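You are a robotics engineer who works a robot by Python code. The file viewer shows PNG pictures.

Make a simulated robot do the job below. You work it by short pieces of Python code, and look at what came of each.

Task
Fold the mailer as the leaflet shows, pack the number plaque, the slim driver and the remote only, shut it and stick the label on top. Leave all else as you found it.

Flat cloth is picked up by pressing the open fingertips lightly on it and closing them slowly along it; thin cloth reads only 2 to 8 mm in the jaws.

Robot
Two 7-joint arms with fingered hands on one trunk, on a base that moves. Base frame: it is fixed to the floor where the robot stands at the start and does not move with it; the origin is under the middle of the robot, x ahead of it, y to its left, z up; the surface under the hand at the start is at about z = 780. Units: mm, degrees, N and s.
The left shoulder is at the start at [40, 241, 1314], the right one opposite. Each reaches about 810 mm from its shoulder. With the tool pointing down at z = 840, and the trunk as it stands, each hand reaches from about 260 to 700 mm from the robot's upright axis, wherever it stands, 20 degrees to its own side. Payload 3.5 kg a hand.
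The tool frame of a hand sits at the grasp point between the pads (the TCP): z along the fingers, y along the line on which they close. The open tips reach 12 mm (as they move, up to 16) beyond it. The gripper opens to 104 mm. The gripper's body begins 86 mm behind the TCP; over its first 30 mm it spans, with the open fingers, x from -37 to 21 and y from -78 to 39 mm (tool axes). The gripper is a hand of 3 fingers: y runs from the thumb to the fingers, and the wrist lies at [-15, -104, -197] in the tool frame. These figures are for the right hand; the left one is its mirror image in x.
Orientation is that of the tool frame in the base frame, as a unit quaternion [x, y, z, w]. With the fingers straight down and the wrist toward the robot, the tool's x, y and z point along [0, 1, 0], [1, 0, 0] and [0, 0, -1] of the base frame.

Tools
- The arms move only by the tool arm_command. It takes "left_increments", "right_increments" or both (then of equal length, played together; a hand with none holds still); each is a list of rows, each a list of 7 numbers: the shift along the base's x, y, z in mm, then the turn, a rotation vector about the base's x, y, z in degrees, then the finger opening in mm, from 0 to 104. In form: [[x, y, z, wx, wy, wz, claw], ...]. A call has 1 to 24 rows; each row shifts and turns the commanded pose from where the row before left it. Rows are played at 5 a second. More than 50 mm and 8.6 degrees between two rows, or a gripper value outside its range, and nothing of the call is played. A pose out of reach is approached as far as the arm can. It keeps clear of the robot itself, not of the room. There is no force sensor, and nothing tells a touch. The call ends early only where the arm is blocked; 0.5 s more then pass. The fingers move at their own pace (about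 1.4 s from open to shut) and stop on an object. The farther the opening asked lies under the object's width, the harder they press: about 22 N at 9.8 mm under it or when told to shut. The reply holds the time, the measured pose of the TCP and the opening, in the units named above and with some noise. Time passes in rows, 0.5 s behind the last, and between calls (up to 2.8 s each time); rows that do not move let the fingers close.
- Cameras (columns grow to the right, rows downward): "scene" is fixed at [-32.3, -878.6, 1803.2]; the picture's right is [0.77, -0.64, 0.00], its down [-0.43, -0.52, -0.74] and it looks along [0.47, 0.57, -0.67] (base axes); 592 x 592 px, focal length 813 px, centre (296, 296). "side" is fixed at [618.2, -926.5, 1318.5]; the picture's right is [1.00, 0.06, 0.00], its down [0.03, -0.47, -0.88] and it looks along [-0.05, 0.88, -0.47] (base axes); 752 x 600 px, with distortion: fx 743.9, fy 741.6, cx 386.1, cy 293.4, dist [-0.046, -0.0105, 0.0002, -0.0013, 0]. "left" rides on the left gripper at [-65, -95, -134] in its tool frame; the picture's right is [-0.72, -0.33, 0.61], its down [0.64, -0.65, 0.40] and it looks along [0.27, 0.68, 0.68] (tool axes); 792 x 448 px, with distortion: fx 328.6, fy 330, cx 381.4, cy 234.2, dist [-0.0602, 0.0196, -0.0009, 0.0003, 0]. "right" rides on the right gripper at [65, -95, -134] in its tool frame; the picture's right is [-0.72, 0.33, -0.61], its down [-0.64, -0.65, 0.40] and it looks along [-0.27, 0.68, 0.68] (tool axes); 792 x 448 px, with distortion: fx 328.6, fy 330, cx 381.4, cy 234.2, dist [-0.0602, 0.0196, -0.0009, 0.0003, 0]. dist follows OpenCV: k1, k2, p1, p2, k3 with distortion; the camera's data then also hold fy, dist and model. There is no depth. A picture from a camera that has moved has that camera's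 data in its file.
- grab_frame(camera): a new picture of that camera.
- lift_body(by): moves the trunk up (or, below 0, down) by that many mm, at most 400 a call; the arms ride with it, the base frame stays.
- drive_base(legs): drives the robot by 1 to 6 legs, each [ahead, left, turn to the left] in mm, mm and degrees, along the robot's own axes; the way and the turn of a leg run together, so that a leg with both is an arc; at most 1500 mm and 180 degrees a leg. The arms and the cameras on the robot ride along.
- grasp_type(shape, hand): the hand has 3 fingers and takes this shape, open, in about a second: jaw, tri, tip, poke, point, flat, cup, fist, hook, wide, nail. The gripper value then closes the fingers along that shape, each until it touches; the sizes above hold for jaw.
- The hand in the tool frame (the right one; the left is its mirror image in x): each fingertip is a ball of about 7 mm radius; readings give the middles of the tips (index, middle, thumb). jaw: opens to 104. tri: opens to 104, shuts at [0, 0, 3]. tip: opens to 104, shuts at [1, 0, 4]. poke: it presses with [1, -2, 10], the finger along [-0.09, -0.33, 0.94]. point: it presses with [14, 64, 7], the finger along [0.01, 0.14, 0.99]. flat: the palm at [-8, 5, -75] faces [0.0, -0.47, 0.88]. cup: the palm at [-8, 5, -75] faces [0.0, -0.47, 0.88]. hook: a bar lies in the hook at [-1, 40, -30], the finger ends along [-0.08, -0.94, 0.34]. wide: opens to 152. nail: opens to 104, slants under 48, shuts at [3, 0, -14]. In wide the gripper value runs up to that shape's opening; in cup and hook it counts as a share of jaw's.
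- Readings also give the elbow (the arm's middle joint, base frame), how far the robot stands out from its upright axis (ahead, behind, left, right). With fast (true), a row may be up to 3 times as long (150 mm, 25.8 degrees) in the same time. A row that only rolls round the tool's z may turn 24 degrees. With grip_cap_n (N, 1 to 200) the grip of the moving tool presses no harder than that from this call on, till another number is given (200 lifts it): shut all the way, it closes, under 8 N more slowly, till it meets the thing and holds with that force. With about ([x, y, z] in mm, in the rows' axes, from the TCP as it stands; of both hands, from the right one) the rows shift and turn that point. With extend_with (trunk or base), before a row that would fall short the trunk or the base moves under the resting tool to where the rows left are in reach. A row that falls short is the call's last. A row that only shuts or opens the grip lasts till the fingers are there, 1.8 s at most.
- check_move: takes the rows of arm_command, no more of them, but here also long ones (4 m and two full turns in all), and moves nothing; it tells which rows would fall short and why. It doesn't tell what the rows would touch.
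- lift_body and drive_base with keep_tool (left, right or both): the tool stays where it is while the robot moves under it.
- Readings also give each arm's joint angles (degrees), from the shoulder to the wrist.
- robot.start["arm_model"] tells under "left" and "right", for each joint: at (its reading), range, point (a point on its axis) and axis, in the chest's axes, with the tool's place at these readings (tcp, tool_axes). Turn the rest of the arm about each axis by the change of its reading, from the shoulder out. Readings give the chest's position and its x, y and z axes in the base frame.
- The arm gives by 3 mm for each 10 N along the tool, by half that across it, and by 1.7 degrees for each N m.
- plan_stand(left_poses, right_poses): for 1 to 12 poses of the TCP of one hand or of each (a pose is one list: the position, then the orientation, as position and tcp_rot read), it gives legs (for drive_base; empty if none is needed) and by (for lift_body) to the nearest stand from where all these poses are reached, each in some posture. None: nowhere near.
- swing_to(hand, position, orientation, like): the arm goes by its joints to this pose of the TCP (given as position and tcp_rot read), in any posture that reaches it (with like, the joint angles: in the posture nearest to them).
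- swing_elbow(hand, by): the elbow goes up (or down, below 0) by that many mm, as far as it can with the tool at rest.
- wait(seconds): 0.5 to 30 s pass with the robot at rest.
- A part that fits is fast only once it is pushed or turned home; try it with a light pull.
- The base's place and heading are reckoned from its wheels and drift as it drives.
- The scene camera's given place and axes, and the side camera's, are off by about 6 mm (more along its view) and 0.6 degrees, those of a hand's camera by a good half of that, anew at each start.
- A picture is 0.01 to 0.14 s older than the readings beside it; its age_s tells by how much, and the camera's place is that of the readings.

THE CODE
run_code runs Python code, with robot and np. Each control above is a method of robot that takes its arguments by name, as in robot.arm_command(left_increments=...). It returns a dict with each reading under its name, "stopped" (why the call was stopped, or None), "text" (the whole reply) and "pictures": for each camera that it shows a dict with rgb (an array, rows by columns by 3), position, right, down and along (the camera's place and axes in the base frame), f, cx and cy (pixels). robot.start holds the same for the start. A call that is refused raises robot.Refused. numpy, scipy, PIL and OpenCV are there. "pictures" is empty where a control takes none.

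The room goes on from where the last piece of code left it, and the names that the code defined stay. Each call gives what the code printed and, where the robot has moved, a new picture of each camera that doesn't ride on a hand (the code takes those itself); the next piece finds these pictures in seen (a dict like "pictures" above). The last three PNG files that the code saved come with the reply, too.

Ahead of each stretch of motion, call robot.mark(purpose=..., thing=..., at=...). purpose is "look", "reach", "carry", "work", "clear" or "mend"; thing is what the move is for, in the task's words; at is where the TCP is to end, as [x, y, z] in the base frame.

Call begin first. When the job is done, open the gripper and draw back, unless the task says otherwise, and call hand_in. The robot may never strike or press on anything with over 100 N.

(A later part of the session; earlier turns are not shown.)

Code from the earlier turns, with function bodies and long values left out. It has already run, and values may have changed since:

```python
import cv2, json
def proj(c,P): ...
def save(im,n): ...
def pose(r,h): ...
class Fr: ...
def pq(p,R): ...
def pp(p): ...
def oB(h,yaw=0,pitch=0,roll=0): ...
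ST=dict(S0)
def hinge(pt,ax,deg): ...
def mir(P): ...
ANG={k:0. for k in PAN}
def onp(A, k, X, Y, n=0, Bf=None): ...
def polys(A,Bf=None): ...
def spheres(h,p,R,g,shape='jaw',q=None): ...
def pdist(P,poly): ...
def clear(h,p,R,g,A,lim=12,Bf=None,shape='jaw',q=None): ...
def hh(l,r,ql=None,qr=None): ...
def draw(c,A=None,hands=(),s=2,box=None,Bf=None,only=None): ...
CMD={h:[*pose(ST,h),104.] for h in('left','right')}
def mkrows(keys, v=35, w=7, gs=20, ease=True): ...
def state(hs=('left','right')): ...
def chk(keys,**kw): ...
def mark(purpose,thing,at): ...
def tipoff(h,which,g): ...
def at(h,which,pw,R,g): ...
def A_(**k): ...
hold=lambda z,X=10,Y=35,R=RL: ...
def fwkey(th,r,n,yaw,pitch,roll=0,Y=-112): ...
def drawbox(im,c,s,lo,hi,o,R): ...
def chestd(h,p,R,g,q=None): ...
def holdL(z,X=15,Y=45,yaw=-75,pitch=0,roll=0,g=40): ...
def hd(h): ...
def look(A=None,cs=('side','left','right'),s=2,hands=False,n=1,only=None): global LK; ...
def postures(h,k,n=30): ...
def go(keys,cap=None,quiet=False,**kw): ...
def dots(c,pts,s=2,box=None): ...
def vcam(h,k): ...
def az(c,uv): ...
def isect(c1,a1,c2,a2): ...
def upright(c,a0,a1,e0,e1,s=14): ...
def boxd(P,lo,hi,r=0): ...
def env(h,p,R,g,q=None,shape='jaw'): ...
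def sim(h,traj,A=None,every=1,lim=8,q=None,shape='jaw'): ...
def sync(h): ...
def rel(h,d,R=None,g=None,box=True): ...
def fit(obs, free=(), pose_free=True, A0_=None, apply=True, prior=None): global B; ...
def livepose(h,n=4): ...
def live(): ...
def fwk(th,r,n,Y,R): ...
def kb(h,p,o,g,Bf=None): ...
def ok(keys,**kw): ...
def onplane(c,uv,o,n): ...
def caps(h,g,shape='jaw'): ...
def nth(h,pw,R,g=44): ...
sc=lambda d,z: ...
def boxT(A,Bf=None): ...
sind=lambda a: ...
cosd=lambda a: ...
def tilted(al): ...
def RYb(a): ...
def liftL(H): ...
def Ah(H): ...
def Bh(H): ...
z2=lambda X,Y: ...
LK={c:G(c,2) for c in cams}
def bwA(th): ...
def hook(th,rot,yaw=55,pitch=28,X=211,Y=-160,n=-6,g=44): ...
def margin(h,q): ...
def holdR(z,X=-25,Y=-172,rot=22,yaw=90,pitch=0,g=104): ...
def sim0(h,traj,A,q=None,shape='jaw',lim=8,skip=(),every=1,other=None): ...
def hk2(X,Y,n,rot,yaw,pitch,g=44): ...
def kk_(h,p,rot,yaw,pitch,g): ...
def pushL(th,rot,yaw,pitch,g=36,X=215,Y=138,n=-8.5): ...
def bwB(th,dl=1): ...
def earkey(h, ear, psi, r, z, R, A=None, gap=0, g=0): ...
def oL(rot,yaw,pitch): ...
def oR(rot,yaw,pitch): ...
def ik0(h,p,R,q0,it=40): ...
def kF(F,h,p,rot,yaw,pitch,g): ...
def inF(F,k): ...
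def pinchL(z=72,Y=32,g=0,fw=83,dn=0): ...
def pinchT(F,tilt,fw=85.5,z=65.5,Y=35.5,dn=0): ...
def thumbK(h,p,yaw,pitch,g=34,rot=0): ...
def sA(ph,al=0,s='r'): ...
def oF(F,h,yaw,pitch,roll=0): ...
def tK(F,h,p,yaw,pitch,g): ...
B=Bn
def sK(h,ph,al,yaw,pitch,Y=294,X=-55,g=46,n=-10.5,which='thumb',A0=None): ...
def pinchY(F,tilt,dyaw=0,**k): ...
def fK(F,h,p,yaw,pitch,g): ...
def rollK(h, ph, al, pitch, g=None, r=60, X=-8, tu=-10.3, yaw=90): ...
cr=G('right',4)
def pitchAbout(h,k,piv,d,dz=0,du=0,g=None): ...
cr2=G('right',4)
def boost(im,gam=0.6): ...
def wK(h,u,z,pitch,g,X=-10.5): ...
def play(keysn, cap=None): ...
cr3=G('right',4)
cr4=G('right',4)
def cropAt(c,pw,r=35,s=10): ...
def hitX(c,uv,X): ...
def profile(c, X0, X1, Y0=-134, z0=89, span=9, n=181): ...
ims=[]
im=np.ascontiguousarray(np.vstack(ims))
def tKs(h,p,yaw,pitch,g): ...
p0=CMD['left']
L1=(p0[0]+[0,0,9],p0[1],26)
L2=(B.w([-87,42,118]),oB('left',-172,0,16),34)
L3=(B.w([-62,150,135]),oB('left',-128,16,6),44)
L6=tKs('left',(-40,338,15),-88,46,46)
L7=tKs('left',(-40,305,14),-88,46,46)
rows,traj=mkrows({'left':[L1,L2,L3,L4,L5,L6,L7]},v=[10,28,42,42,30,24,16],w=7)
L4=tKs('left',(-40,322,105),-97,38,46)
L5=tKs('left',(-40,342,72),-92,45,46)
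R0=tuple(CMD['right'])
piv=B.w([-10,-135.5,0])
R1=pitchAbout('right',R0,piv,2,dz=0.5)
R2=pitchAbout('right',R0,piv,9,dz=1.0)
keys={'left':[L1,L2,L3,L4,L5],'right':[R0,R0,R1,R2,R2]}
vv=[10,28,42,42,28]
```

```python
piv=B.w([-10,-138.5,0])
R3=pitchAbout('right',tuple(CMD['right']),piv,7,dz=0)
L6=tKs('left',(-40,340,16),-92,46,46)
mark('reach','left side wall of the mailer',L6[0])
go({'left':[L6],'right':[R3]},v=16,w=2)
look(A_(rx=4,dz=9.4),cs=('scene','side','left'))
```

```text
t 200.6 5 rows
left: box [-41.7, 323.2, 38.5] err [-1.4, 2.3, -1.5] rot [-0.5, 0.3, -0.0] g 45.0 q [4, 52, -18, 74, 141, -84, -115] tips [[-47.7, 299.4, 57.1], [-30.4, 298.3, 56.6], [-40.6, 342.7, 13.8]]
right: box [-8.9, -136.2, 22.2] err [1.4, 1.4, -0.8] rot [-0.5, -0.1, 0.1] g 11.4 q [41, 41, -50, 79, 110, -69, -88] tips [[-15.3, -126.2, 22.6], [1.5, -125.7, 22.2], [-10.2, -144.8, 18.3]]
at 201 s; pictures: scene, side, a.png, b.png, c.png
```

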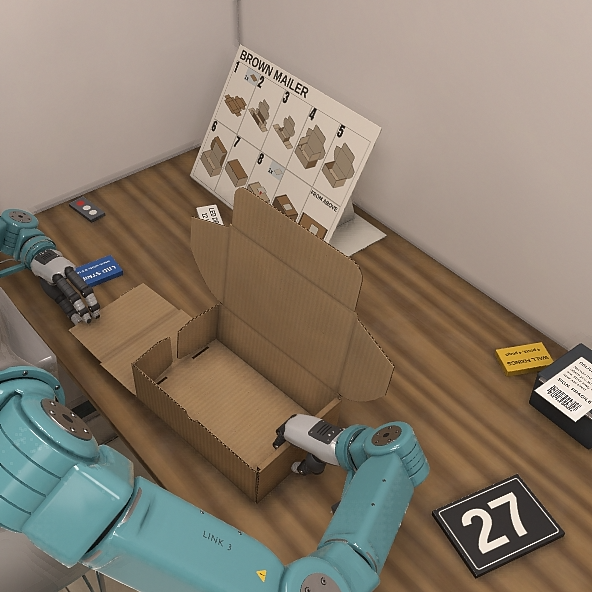

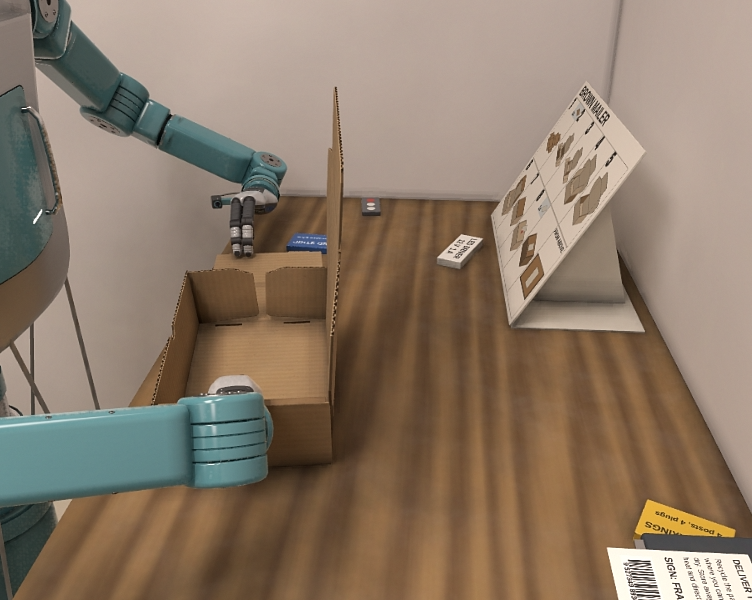

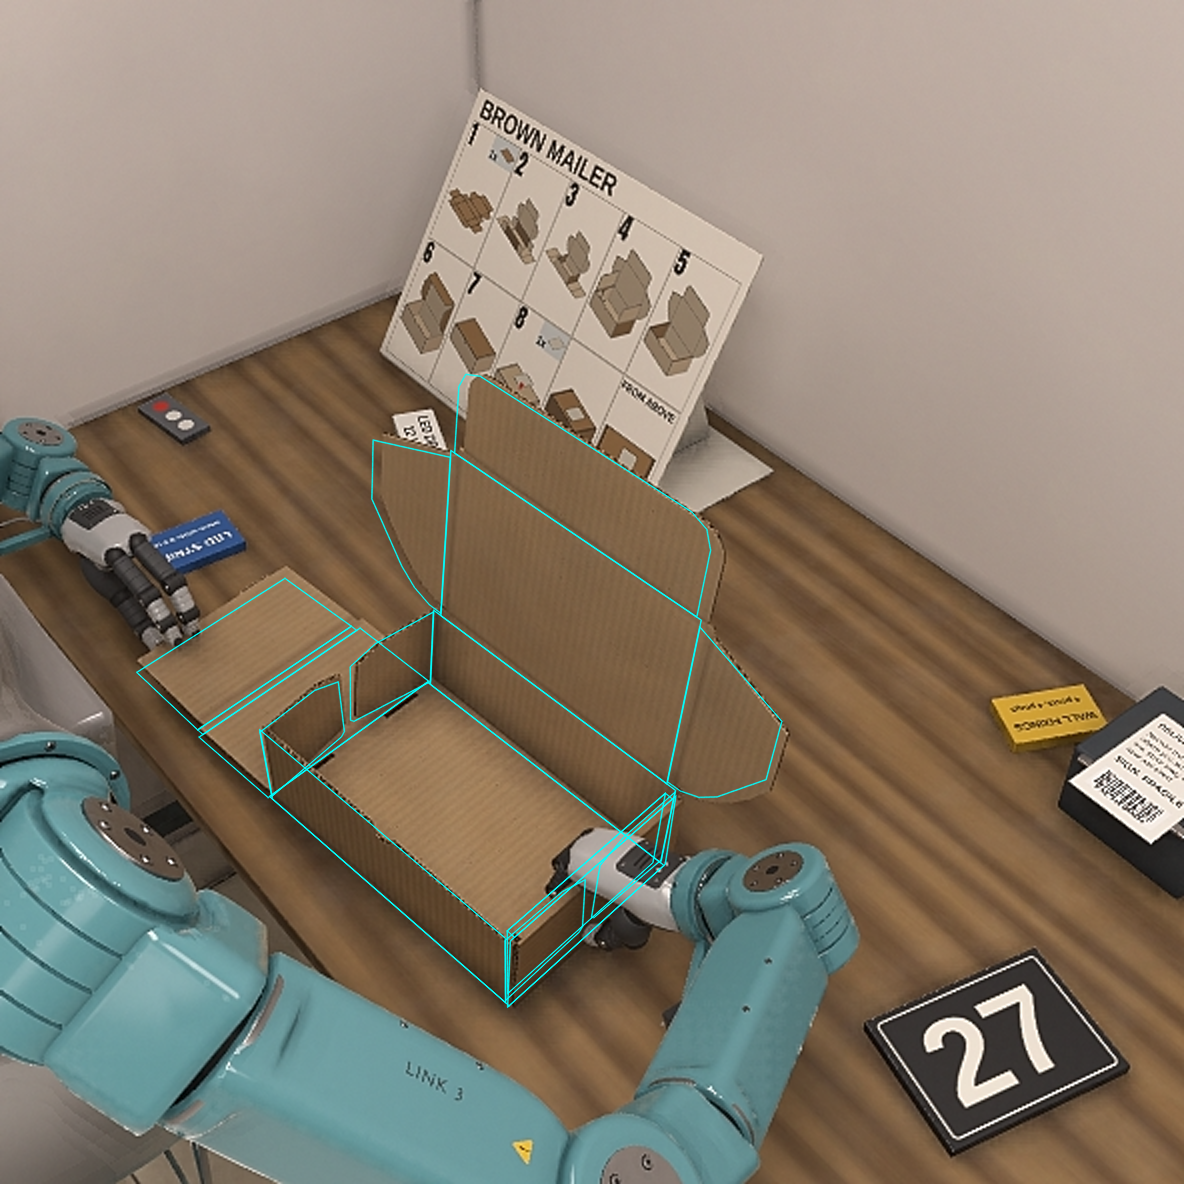

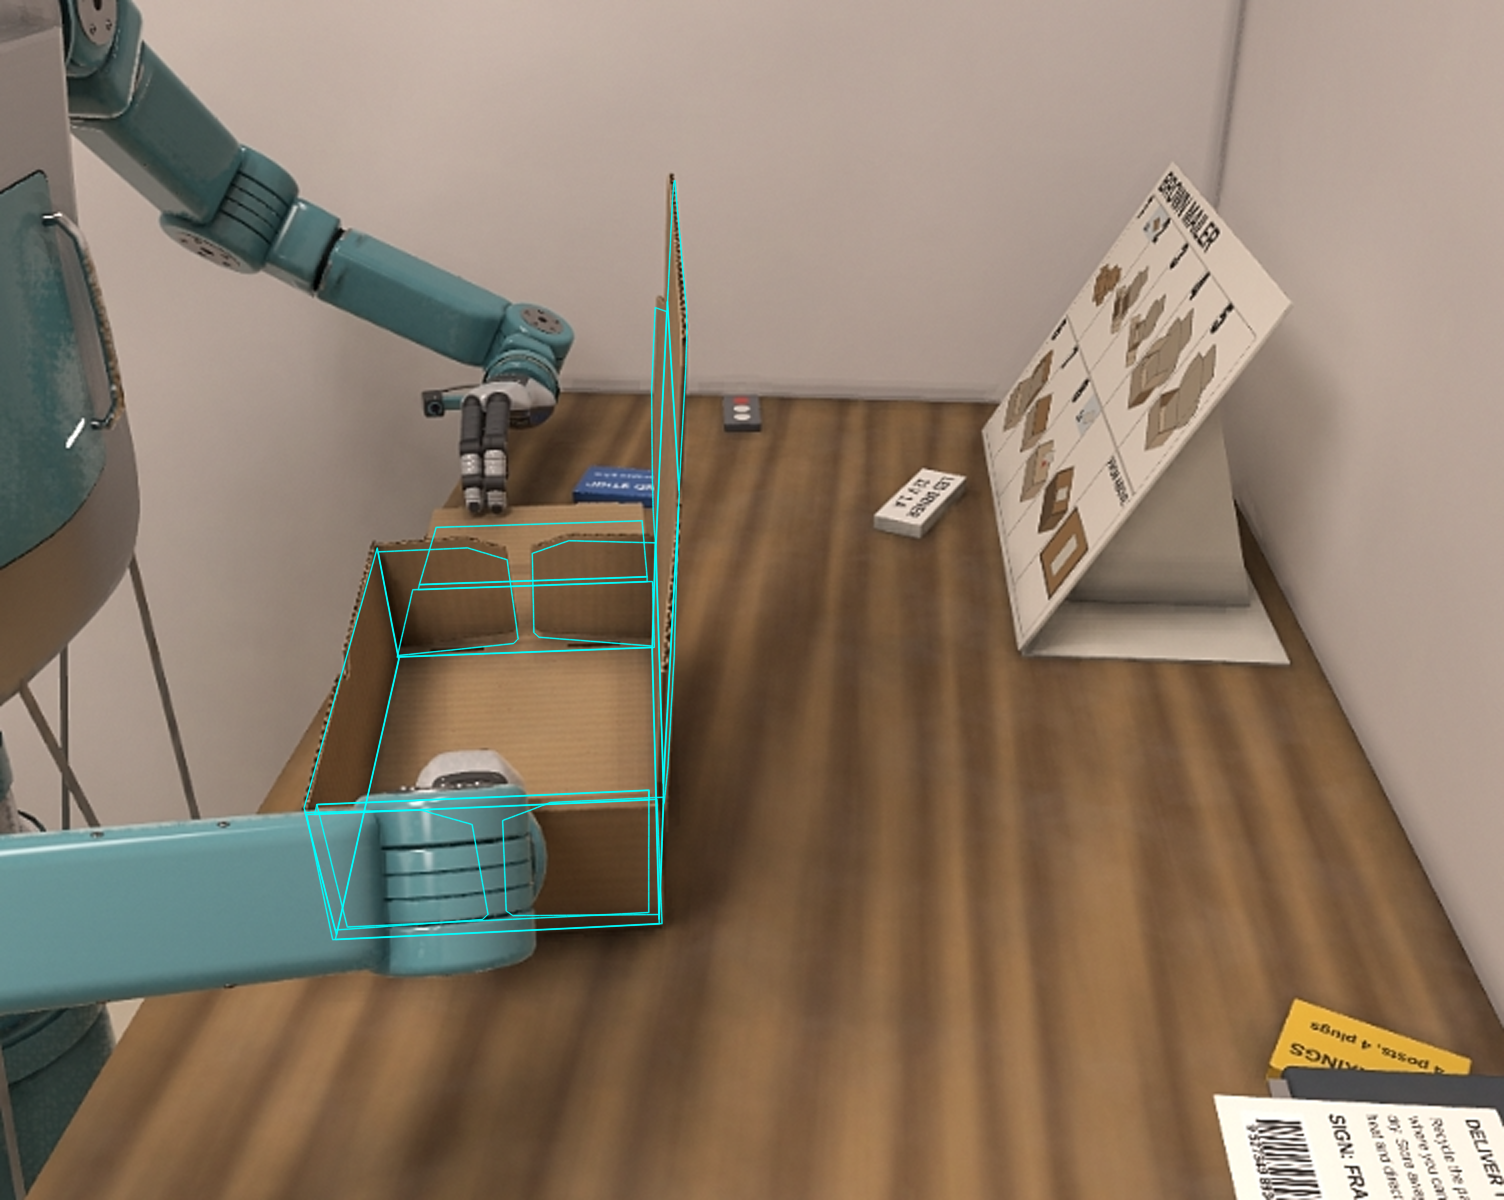

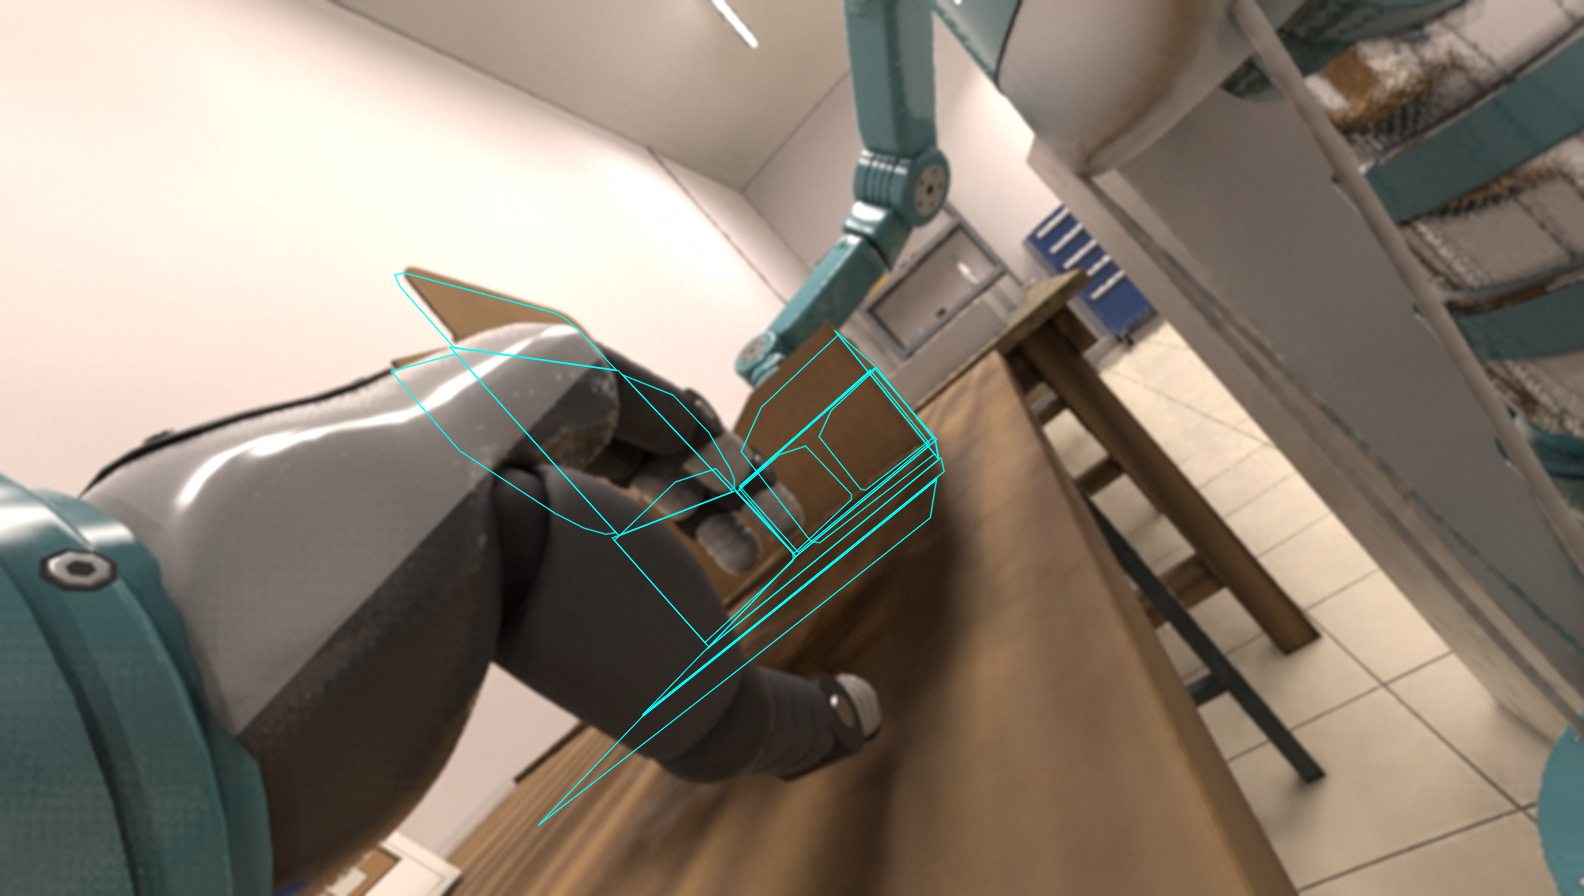

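```python
obs=[('scene','il',-81,314.5,1.5,z2(138,660)),('scene','il',81,314.5,1.5,z2(287,567)),('scene','fw',-175.5,130.5,0,z2(263,727)),('scene','sr',-88,-135,-1.5,z2(513,1003)),('scene','dr',250,-202,0,z2(775,790)),('scene','dl',309.5,202,0,z2(382,435)),
('side','il',-81,314.5,1.5,z2(434,511)),('side','il',81,314.5,1.5,z2(642,504)),('side','sr',88,-135,-1.5,z2(663,923)),('side','fw',-175.5,130.5,0,z2(375,543)),('side','sr',88,-221.5,-1.5,z2(663,803)),('side','tuck',425,98,0,z2(671,174))]
Bf,a=fit(obs,free=['rx','dz','sl','fw','bw'],A0_=A_(rx=6,dz=14),apply=False)
for c,f in zip(('scene','side'),'ab'): save(draw(LK[c],a,[],2,Bf=Bf),f+'.png')
print(pp(B.l(onp(a,'base',0,-134,0,Bf))),pp(B.l(onp(a,'il',-40,314.5,0,Bf))))
```

```text
pose [420.0, -191.1, 8.4] {'rx': 5.4, 'dz': 14.0, 'sl': 0.8, 'fw': 87.0, 'bw': 87.3} res [0.3, 0.4, 0.4, 2.1, 2.9, 1.5, 0.4, 0.4, 1.8, 0.9, 1.5, 0.6]
[2.1, -136.9, 2.9] [-38.6, 309.3, 47.3]
at 201 s; pictures: a.png, b.png
```

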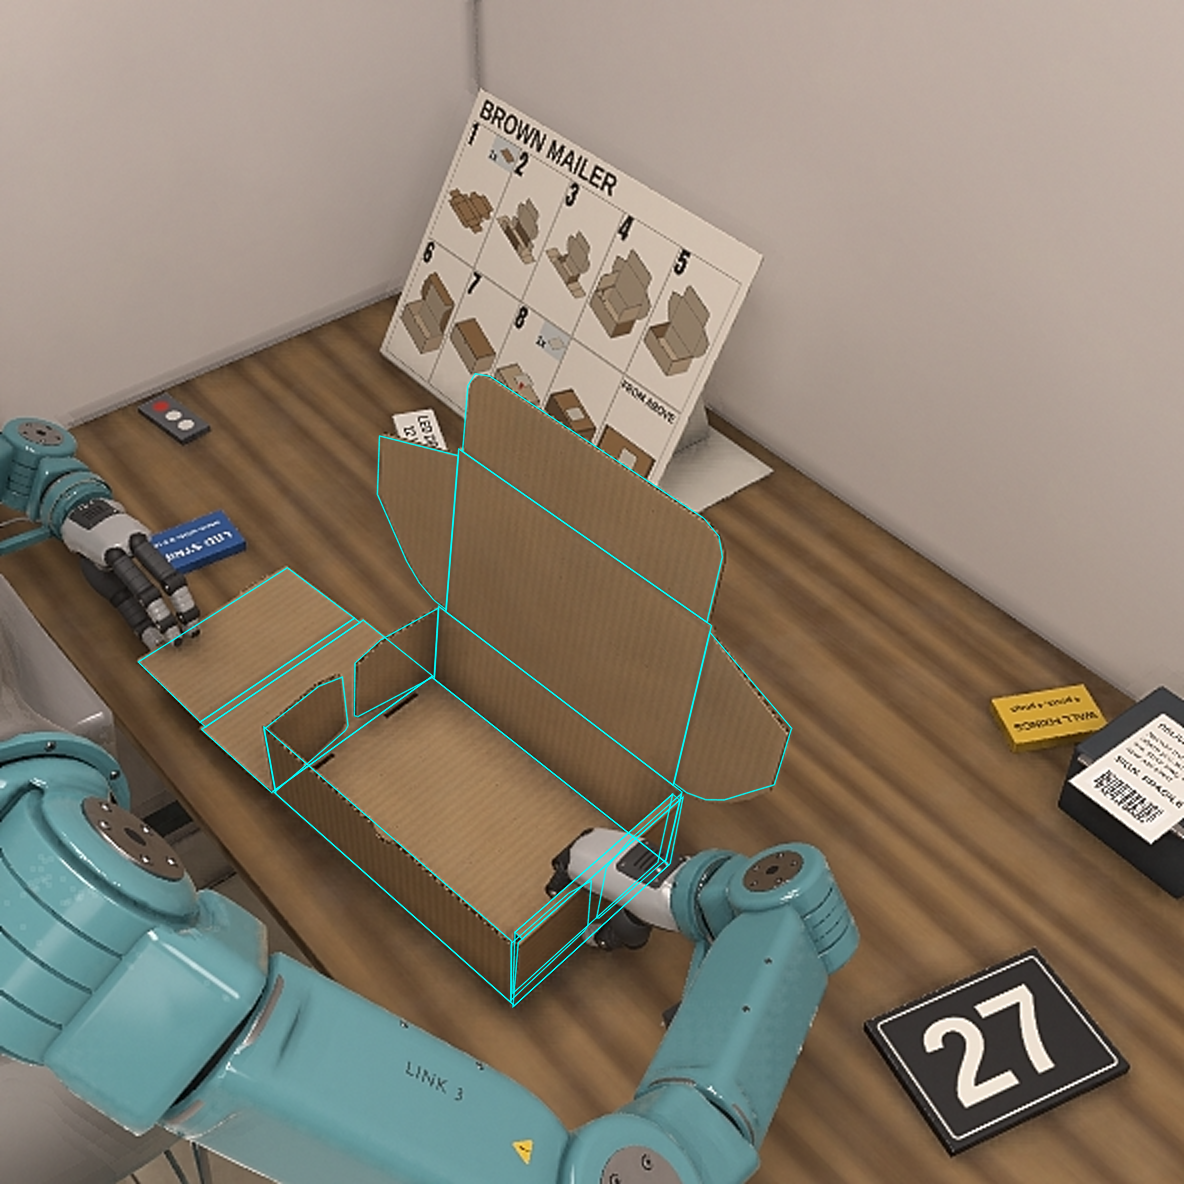

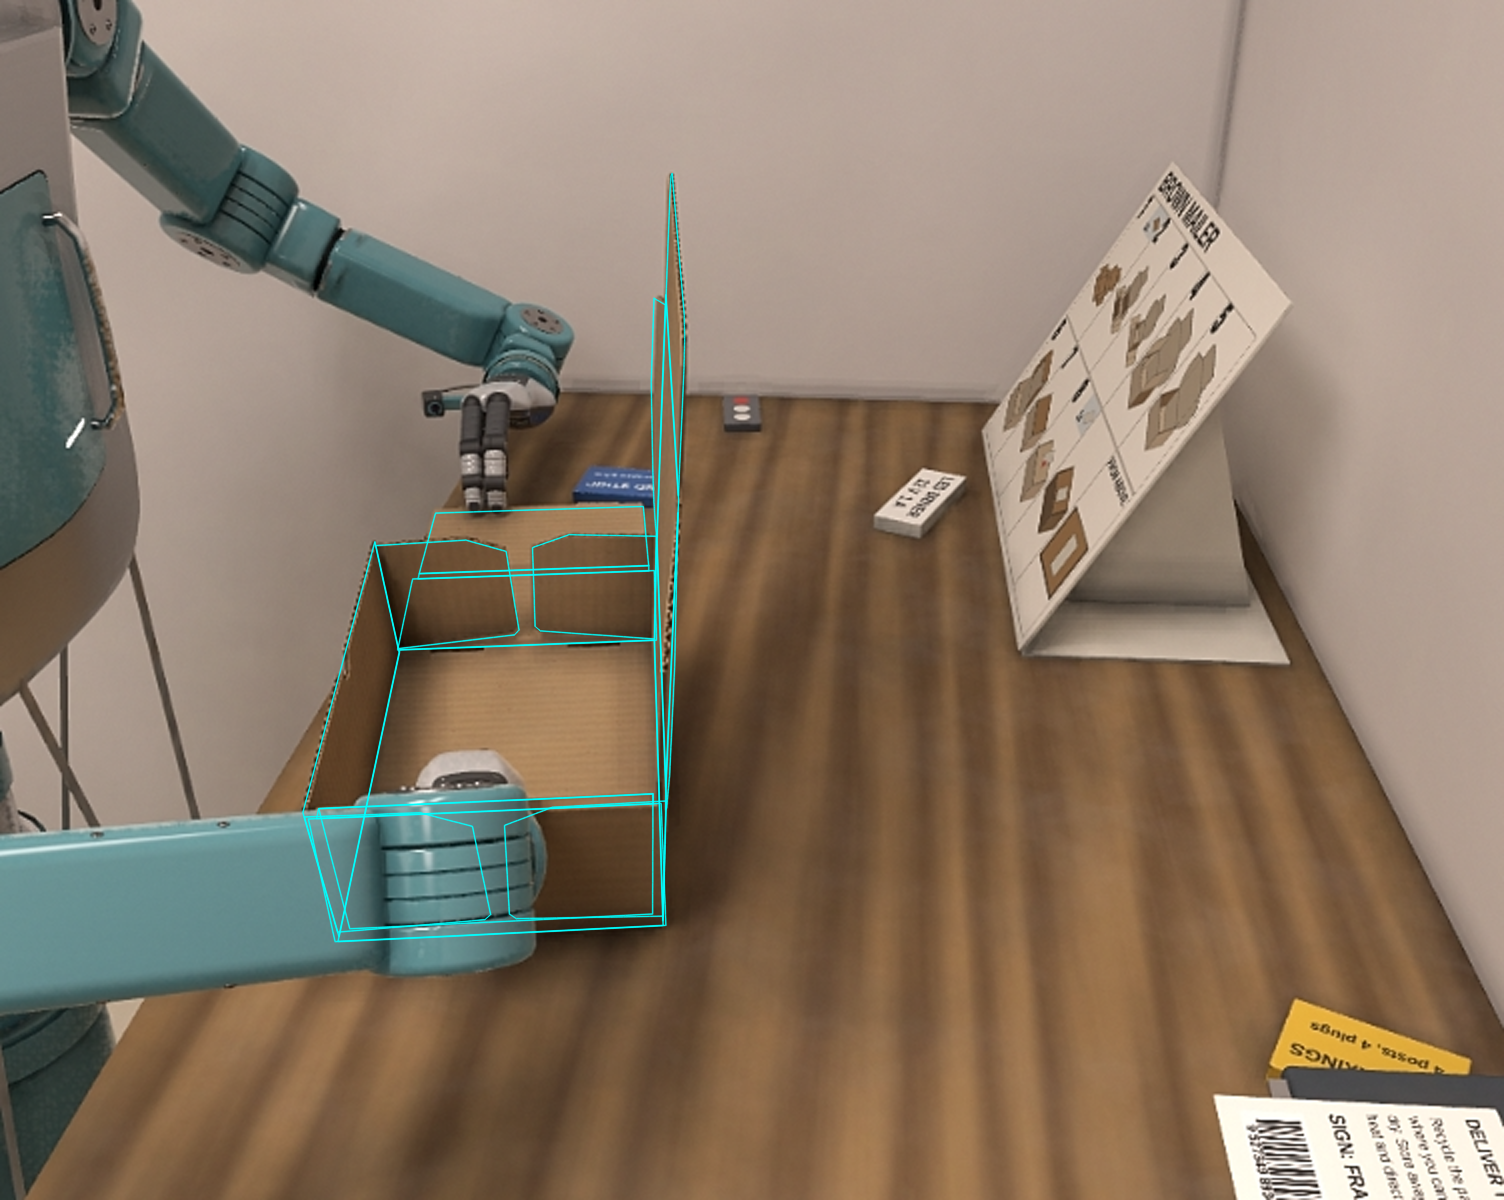

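```python
At=a; B=Fr(419.7,-191.3,8.4); ANG.update(fw=87,bw=87.2,efl=81,ebl=81,sl=0,rx=0,dz=0)
LFl=[(19,2,92,46,305),(32,8,92,42,299),(46,12,92,37,294),(62,16,92,32,292),(78,22,91,27,290),(89,36,90,23,288),(90,52,90,20,288)]
KLa=[(tKs('left',(-38,304,29),-92,46,46),At),(tKs('left',(-36,304,40),-92,46,46),A_(sl=13))]+[sK('left',a_,b,c,d,Y=e,X=-34+i*1.5) for i,(a_,b,c,d,e) in enumerate(LFl)]
OVl=[sK('left',80,32,90,25,Y=294,X=-20,g=60),sK('left',62,20,90,30,Y=298,X=-16,g=66),(fK(B,'left',(-10,218,194),-90,30,66),sA(56,14,'l')),(fK(B,'left',(-8,240,172),-90,30,66),sA(56,14,'l')),(fK(B,'left',(-8,236,145),-90,30,66),sA(56,14,'l'))]
ROl=[rollK('left',62,15,30,66,r=66),rollK('left',76,25,30,66,r=66),rollK('left',90,35,28,66,r=66),rollK('left',90,55,27,72,r=66),rollK('left',90,75,25,75,r=66),rollK('left',90,95,23,r=66),rollK('left',90,115,19,r=67),rollK('left',90,135,13,r=68),rollK('left',90,150,6,r=69),rollK('left',90,162,2,r=70)]
al_=KLa+OVl+ROl
q=sim0('left',[k for k,a in al_],[a for k,a in al_],other=[CMD['right']]*40,lim=6)
print([(round(k[2]),pp(B.l(k[0]+k[1]@tipoff('left','thumb',k[2])))) for k,a in ROl])
```

```text
1 [-39, 285, 53] [4, 51, -18, 83, 139, -76, -111] 0 elb [78, 302, 1015] {} {'il:thumb': -3.6} 
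2 [-37, 285, 64] [4, 53, -18, 85, 140, -75, -109] 0 elb [77, 306, 1020] {} {'il:thumb': -9.3} 
3 [-35, 279, 74] [4, 53, -17, 87, 140, -74, -108] 0 elb [77, 309, 1023] {} {'il:thumb': -3.3} 
4 [-33, 254, 112] [4, 58, -17, 100, 138, -64, -98] 0 elb [78, 324, 1044] {} {'il:thumb': -2.2} 
5 [-32, 220, 141] [9, 61, -21, 110, 131, -56, -86] 0 elb [94, 332, 1059] {} {'il:thumb': 0.6} 
6 [-30, 176, 164] [21, 61, -31, 118, 119, -49, -68] 0 elb [125, 328, 1062] {} {'il:thumb': 0.6} 
7 [-28, 126, 173] [34, 55, -41, 122, 101, -47, -47] 0 elb [166, 308, 1053] {} {'il:thumb': 0.7} 
8 [-26, 81, 165] [41, 46, -49, 121, 85, -49, -32] 0 elb [202, 276, 1038] {} {'il:thumb': 0.8} 
9 [-25, 63, 153] [44, 42, -52, 120, 79, -51, -27] 0 elb [218, 258, 1031] {} {'il:thumb': 0.8} 
10 [-20, 101, 178] [40, 50, -46, 121, 93, -48, -38] 0 elb [192, 292, 1048] {} {'il:thumb': 0.8} 
11 [-16, 163, 175] [29, 60, -36, 119, 114, -47, -60] 0 elb [144, 326, 1068] {} {'il:thumb': 0.6} 
12 [-12, 255, 177] [16, 72, -23, 113, 134, -54, -80] 0 elb [102, 356, 1115] {} {} 
13 [-10, 277, 155] [12, 72, -22, 108, 137, -57, -87] 0 elb [96, 356, 1112] {} {} 
14 [-11, 273, 128] [12, 69, -25, 105, 134, -57, -89] 0 elb [98, 349, 1094] {} {} 
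15 [-10, 238, 131] [17, 65, -29, 109, 128, -53, -82] 0 elb [109, 341, 1080] {} {'il:index': 0.2, 'il:middle': -3.5} 
16 [-10, 188, 143] [24, 61, -35, 113, 119, -49, -71] 0 elb [131, 328, 1065] {} {'il:index': 0.4, 'il:middle': 0.0} 
17 [-11, 138, 140] [32, 55, -43, 115, 106, -45, -58] 0 elb [161, 307, 1048] {} {'il:index': 0.6, 'il:middle': 0.0} 
18 [-11, 122, 124] [33, 51, -46, 113, 102, -45, -56] 0 elb [170, 295, 1038] {} {'il:index': 0.7, 'il:middle': 0.0} 
19 [-10, 110, 105] [34, 49, -49, 112, 97, -44, -54] 0 elb [177, 285, 1029] {} {'efl:thumb': 0.6, 'il:index': 0.7, 'il:middle': 0.0} 
20 [-10, 105, 83] [35, 47, -51, 109, 94, -44, -53] 0 elb [181, 276, 1022] {} {'efl:thumb': -7.9, 'sl:thumb': 1.0, 'il:index': 0.6, 'il:middle': -0.0} 
21 [-10, 105, 62] [36, 45, -54, 108, 88, -45, -50] 0 elb [187, 270, 1020] {} {'efl:thumb': -7.9, 'sl:thumb': 0.9, 'il:index': 0.5, 'il:middle': 0.0} 
22 [-11, 109, 46] [38, 44, -57, 107, 81, -47, -43] 0 elb [196, 265, 1020] {} {'efl:thumb': -8.0, 'sl:thumb': 0.7, 'pl:thumb': 2.7, 'il:index': 0.3, 'il:middle': -0.0} 
23 [-11, 115, 36] [42, 43, -60, 107, 74, -52, -36] 0 elb [208, 259, 1023] {} {'efl:thumb': -8.2, 'sl:thumb': -0.3, 'pl:thumb': 0.2, 'il:index': 0.2, 'il:middle': -0.0} 
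24 [-10, 120, 29] [43, 42, -62, 107, 70, -55, -33] 0 elb [214, 255, 1024] {} {'efl:thumb': -9.3, 'ebl:thumb': 5.9, 'sl:thumb': -0.5, 'pl:thumb': 0.2, 'il:index': 0.1, 'il:middle': 0.0} 
[(66, [-10.5, 271.4, 108.6]), (66, [-10.5, 221.9, 120.8]), (66, [-10.5, 173.0, 118.2]), (72, [-10.5, 159.5, 102.3]), (75, [-10.5, 150.0, 83.6]), (75, [-10.5, 144.9, 63.3]), (71, [-10.5, 144.8, 46.0]), (58, [-10.5, 144.6, 34.7]), (45, [-10.5, 144.4, 30.5]), (32, [-10.5, 144.3, 25.8])]
at 201 s; pictures: none, as the robot has not moved
```

```python
Rc=tuple(CMD['right'])
Rb1=pitchAbout('right',Rc,B.w([-11,-135.5,0]),-6,dz=-1)
Rb2=pitchAbout('right',Rb1,B.w([-11,-131,21]),-8,dz=-7.5)
print(pp(B.l(Rc[0])),pp(B.l(Rb1[0])),pp(B.l(Rb2[0])))
KLa2=[tKs('left',(-38,304,25),-92,46,46),tKs('left',(-36,305,36),-92,46,46)]+[k for k,a in KLa[2:]]
keys={'left':KLa2,'right':[Rc,Rb1,Rb2]+[Rb2]*6}; vv=[16,16,16,24,28,28,28,26,22]
if ok(keys,v=vv,w=4):
    mark('work','left side wall of the mailer',KLa2[-1][0])
    go(keys,v=vv,w=4)
    ANG.update(sl=91,pl=26,il=24,efl=90,ebl=90)
    look(ANG,cs=('scene','side','left'))
```

```text
[-12.3, -133.7, 23.0] [-12.3, -131.3, 21.6] [-12.3, -131.2, 14.2]
t 204.5 17 rows
left: box [-26.7, 73.4, 156.8] err [-3.2, 10.4, 3.5] rot [0.8, 0.2, 0.4] g 59.4 q [44, 43, -52, 121, 79, -52, -26] tips [[-31.6, 43.5, 162.3], [-14.3, 43.4, 161.7], [-26.5, 116.6, 138.0]]
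right: box [-9.0, -132.6, 20.1] err [3.5, -0.9, 5.9] rot [-0.2, -0.4, -0.0] g 11.3 q [47, 42, -58, 88, 96, -65, -73] tips [[-13.7, -126.0, 18.6], [1.6, -127.1, 20.2], [-7.7, -144.4, 16.4]]
at 205 s; pictures: scene, side, a.png, b.png, c.png
```

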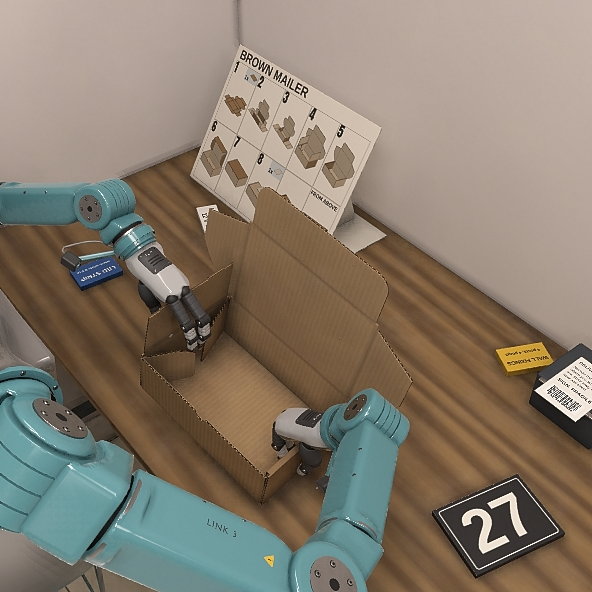

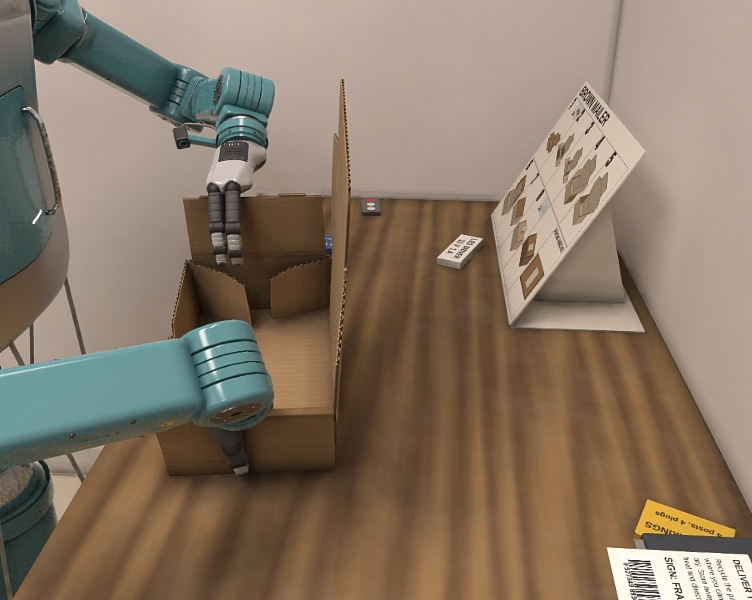

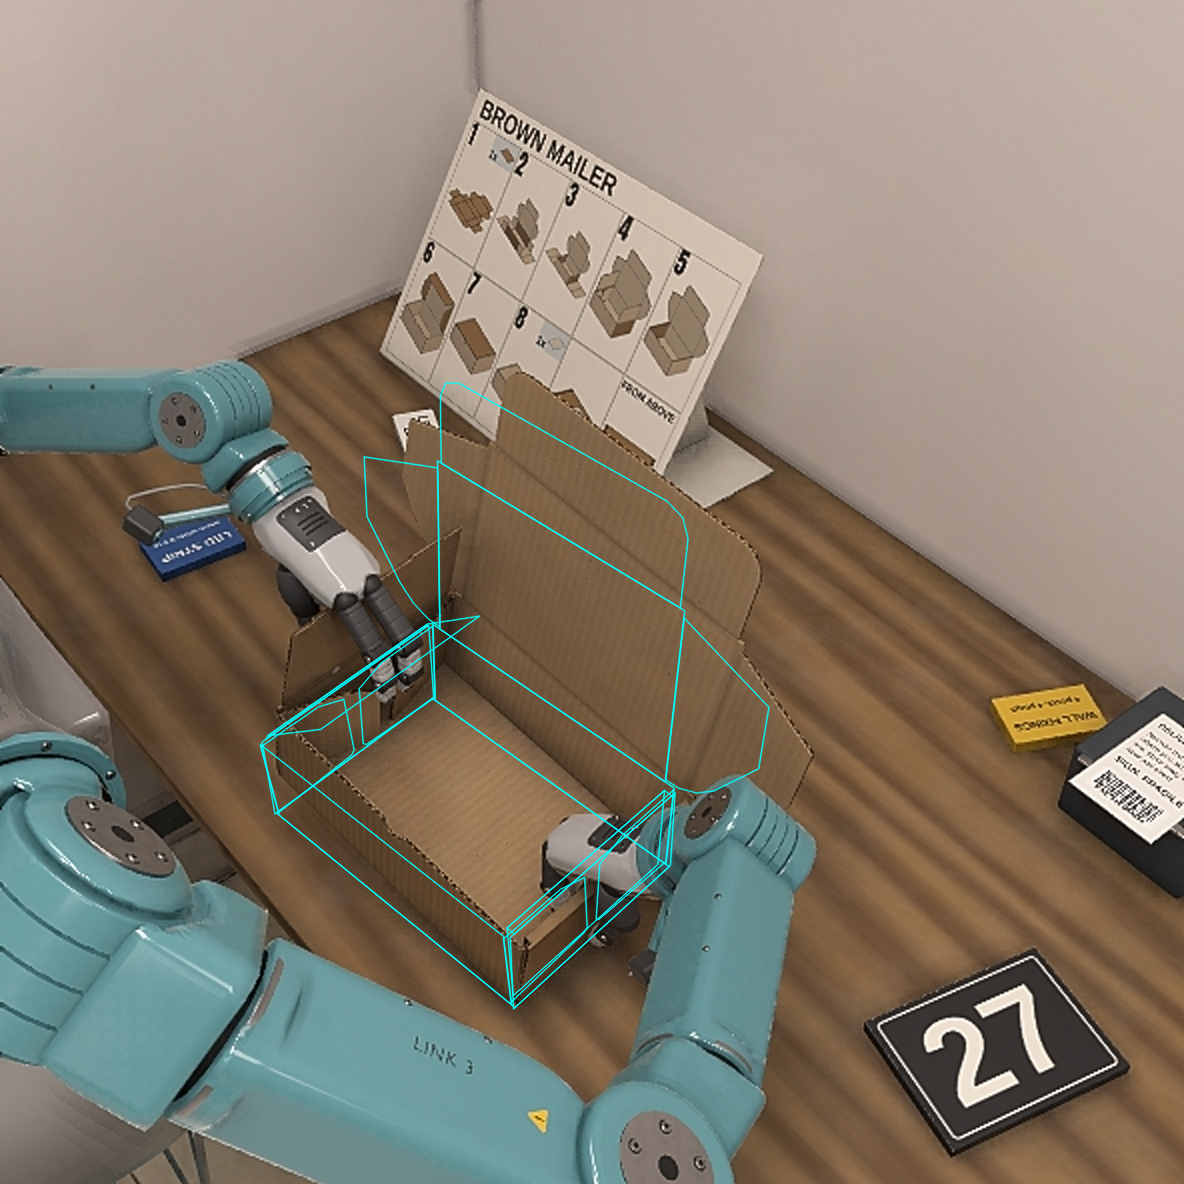

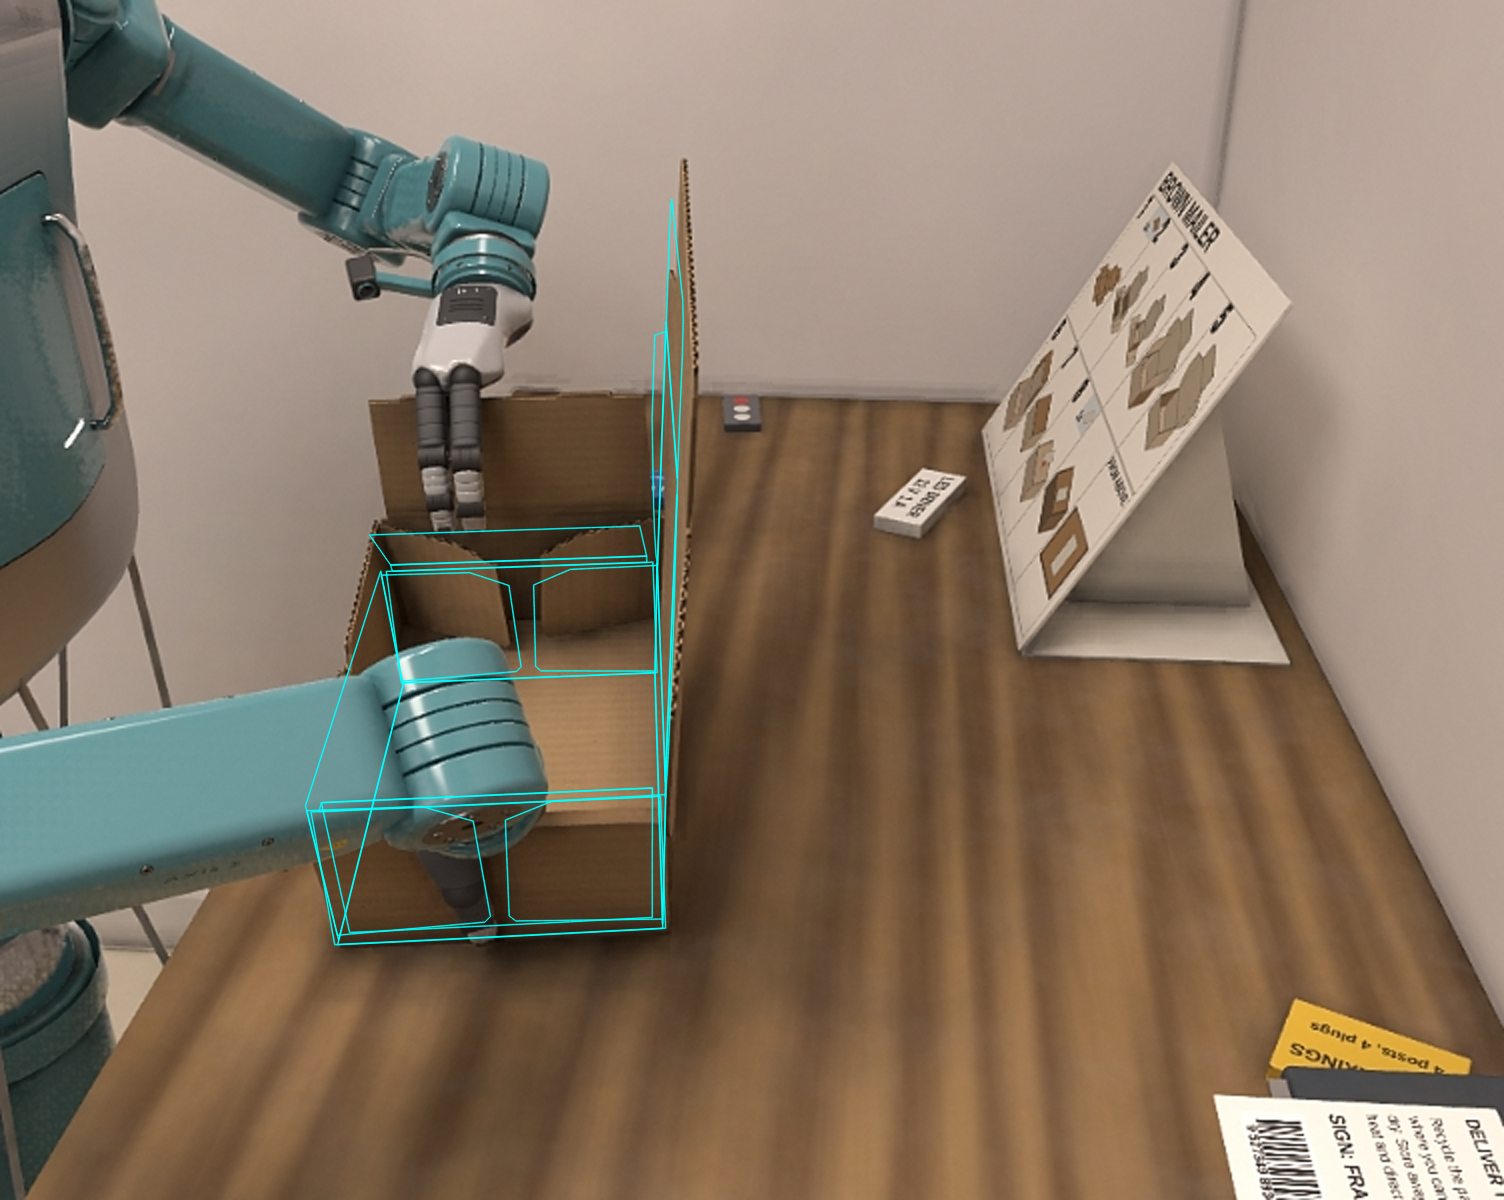

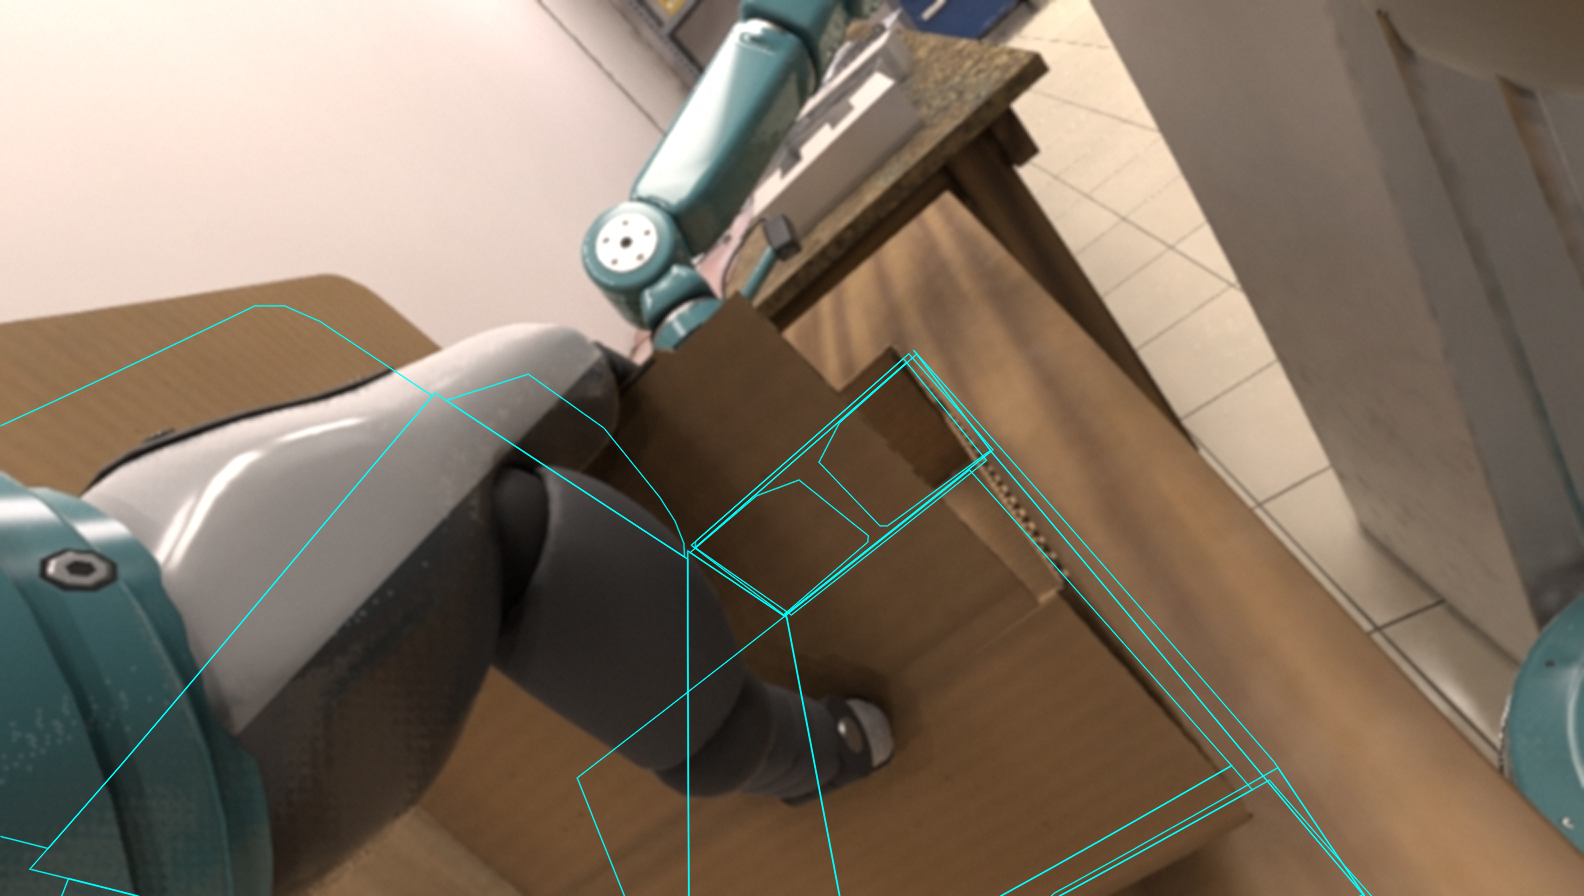

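```python
obs=[('scene','fw',-175.5,130.5,0,z2(280,712)),('scene','sr',-88,-135,-1.5,z2(522,1004)),('scene','fw',-175.5,-130.5,0,z2(527,947)),('scene','dr',309.5,-202,0,z2(813,755)),('scene','dl',309.5,202,0,z2(411,420)),('scene','il',81,314.5,0,z2(461,528)),('scene','il',-81,314.5,0,z2(290,634)),
('side','il',-81,314.5,0,z2(369,401)),('side','il',81,314.5,0,z2(645,393)),('side','sr',88,-135,-1.5,z2(670,933)),('side','sr',-88,-135,-1.5,z2(340,948)),('side','fw',-175.5,130.5,0,z2(377,522)),('side','tuck',425,98,0,z2(685,160)),('side','efl',-157,212.5,0,z2(497,562)),('side','efl',-93.5,212.5,0,z2(511,645)),('side','ebl',157,212.5,0,z2(542,556)),('side','ebl',93.5,212.5,0,z2(543,628)),
('left','il',-81,314.5,-1.5,z2(739,291)),('left','sl',-88,221.5,-1.5,z2(1062,590)),('left','sl',-88,135,-1.5,z2(1250,815))]
Bf,a=fit(obs,free=['rx','dz','sl','il','fw','bw','efl','ebl'],A0_=A_(rx=12,dz=28,sl=92,pl=5,il=5,efl=120,ebl=105),apply=False)
for c,f in zip(('scene','side','left'),'abc'): save(draw(LK[c],a,[],2,Bf=Bf),f+'.png')
print(pp(B.l(onp(a,'base',0,-134,0,Bf))),pp(B.l(onp(a,'sl',-26,221.5,0,Bf))),pp(B.l(onp(a,'il',-26,314.5,0,Bf))))
print(ST['left_fingertips'],ST['right_fingertips'])
print(clear('right',*pose(ST,'right'),10,a,lim=6,Bf=Bf))
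```

```text
pose [426.8, -201.4, 7.4] {'rx': 10.1, 'dz': 28.4, 'sl': 93.8, 'il': -6.9, 'fw': 86.7, 'bw': 87.3, 'efl': 113.0, 'ebl': 105.4} res [1.0, 2.7, 1.6, 6.7, 1.2, 3.4, 4.3, 1.3, 0.5, 1.0, 2.0, 1.4, 3.2, 1.4, 1.3, 1.4, 2.2, 1.7, 0.4, 4.7]
[3.3, -143.0, 6.4] [-18.6, 100.3, 138.4] [-18.9, 80.1, 229.1]
[[-5.2, 30.0, 4.6], [12.1, 30.0, 5.2], [0.5, -47.0, 3.6]] [[4.8, 6.4, 2.1], [-10.6, 5.5, 0.5], [-1.3, -12.1, 2.5]]
{'base:thumb': 0.1, 'base:index': -1.9, 'base:middle': -1.9, 'efr:thumb': -6.0, 'sr:thumb': -9.5, 'sr:palm': 4.2, 'pr:thumb': -7.7, 'pr:palm': 2.1, 'ir:thumb': -2.5, 'ir:palm': 2.1}
at 205 s; pictures: a.png, b.png, c.png
```

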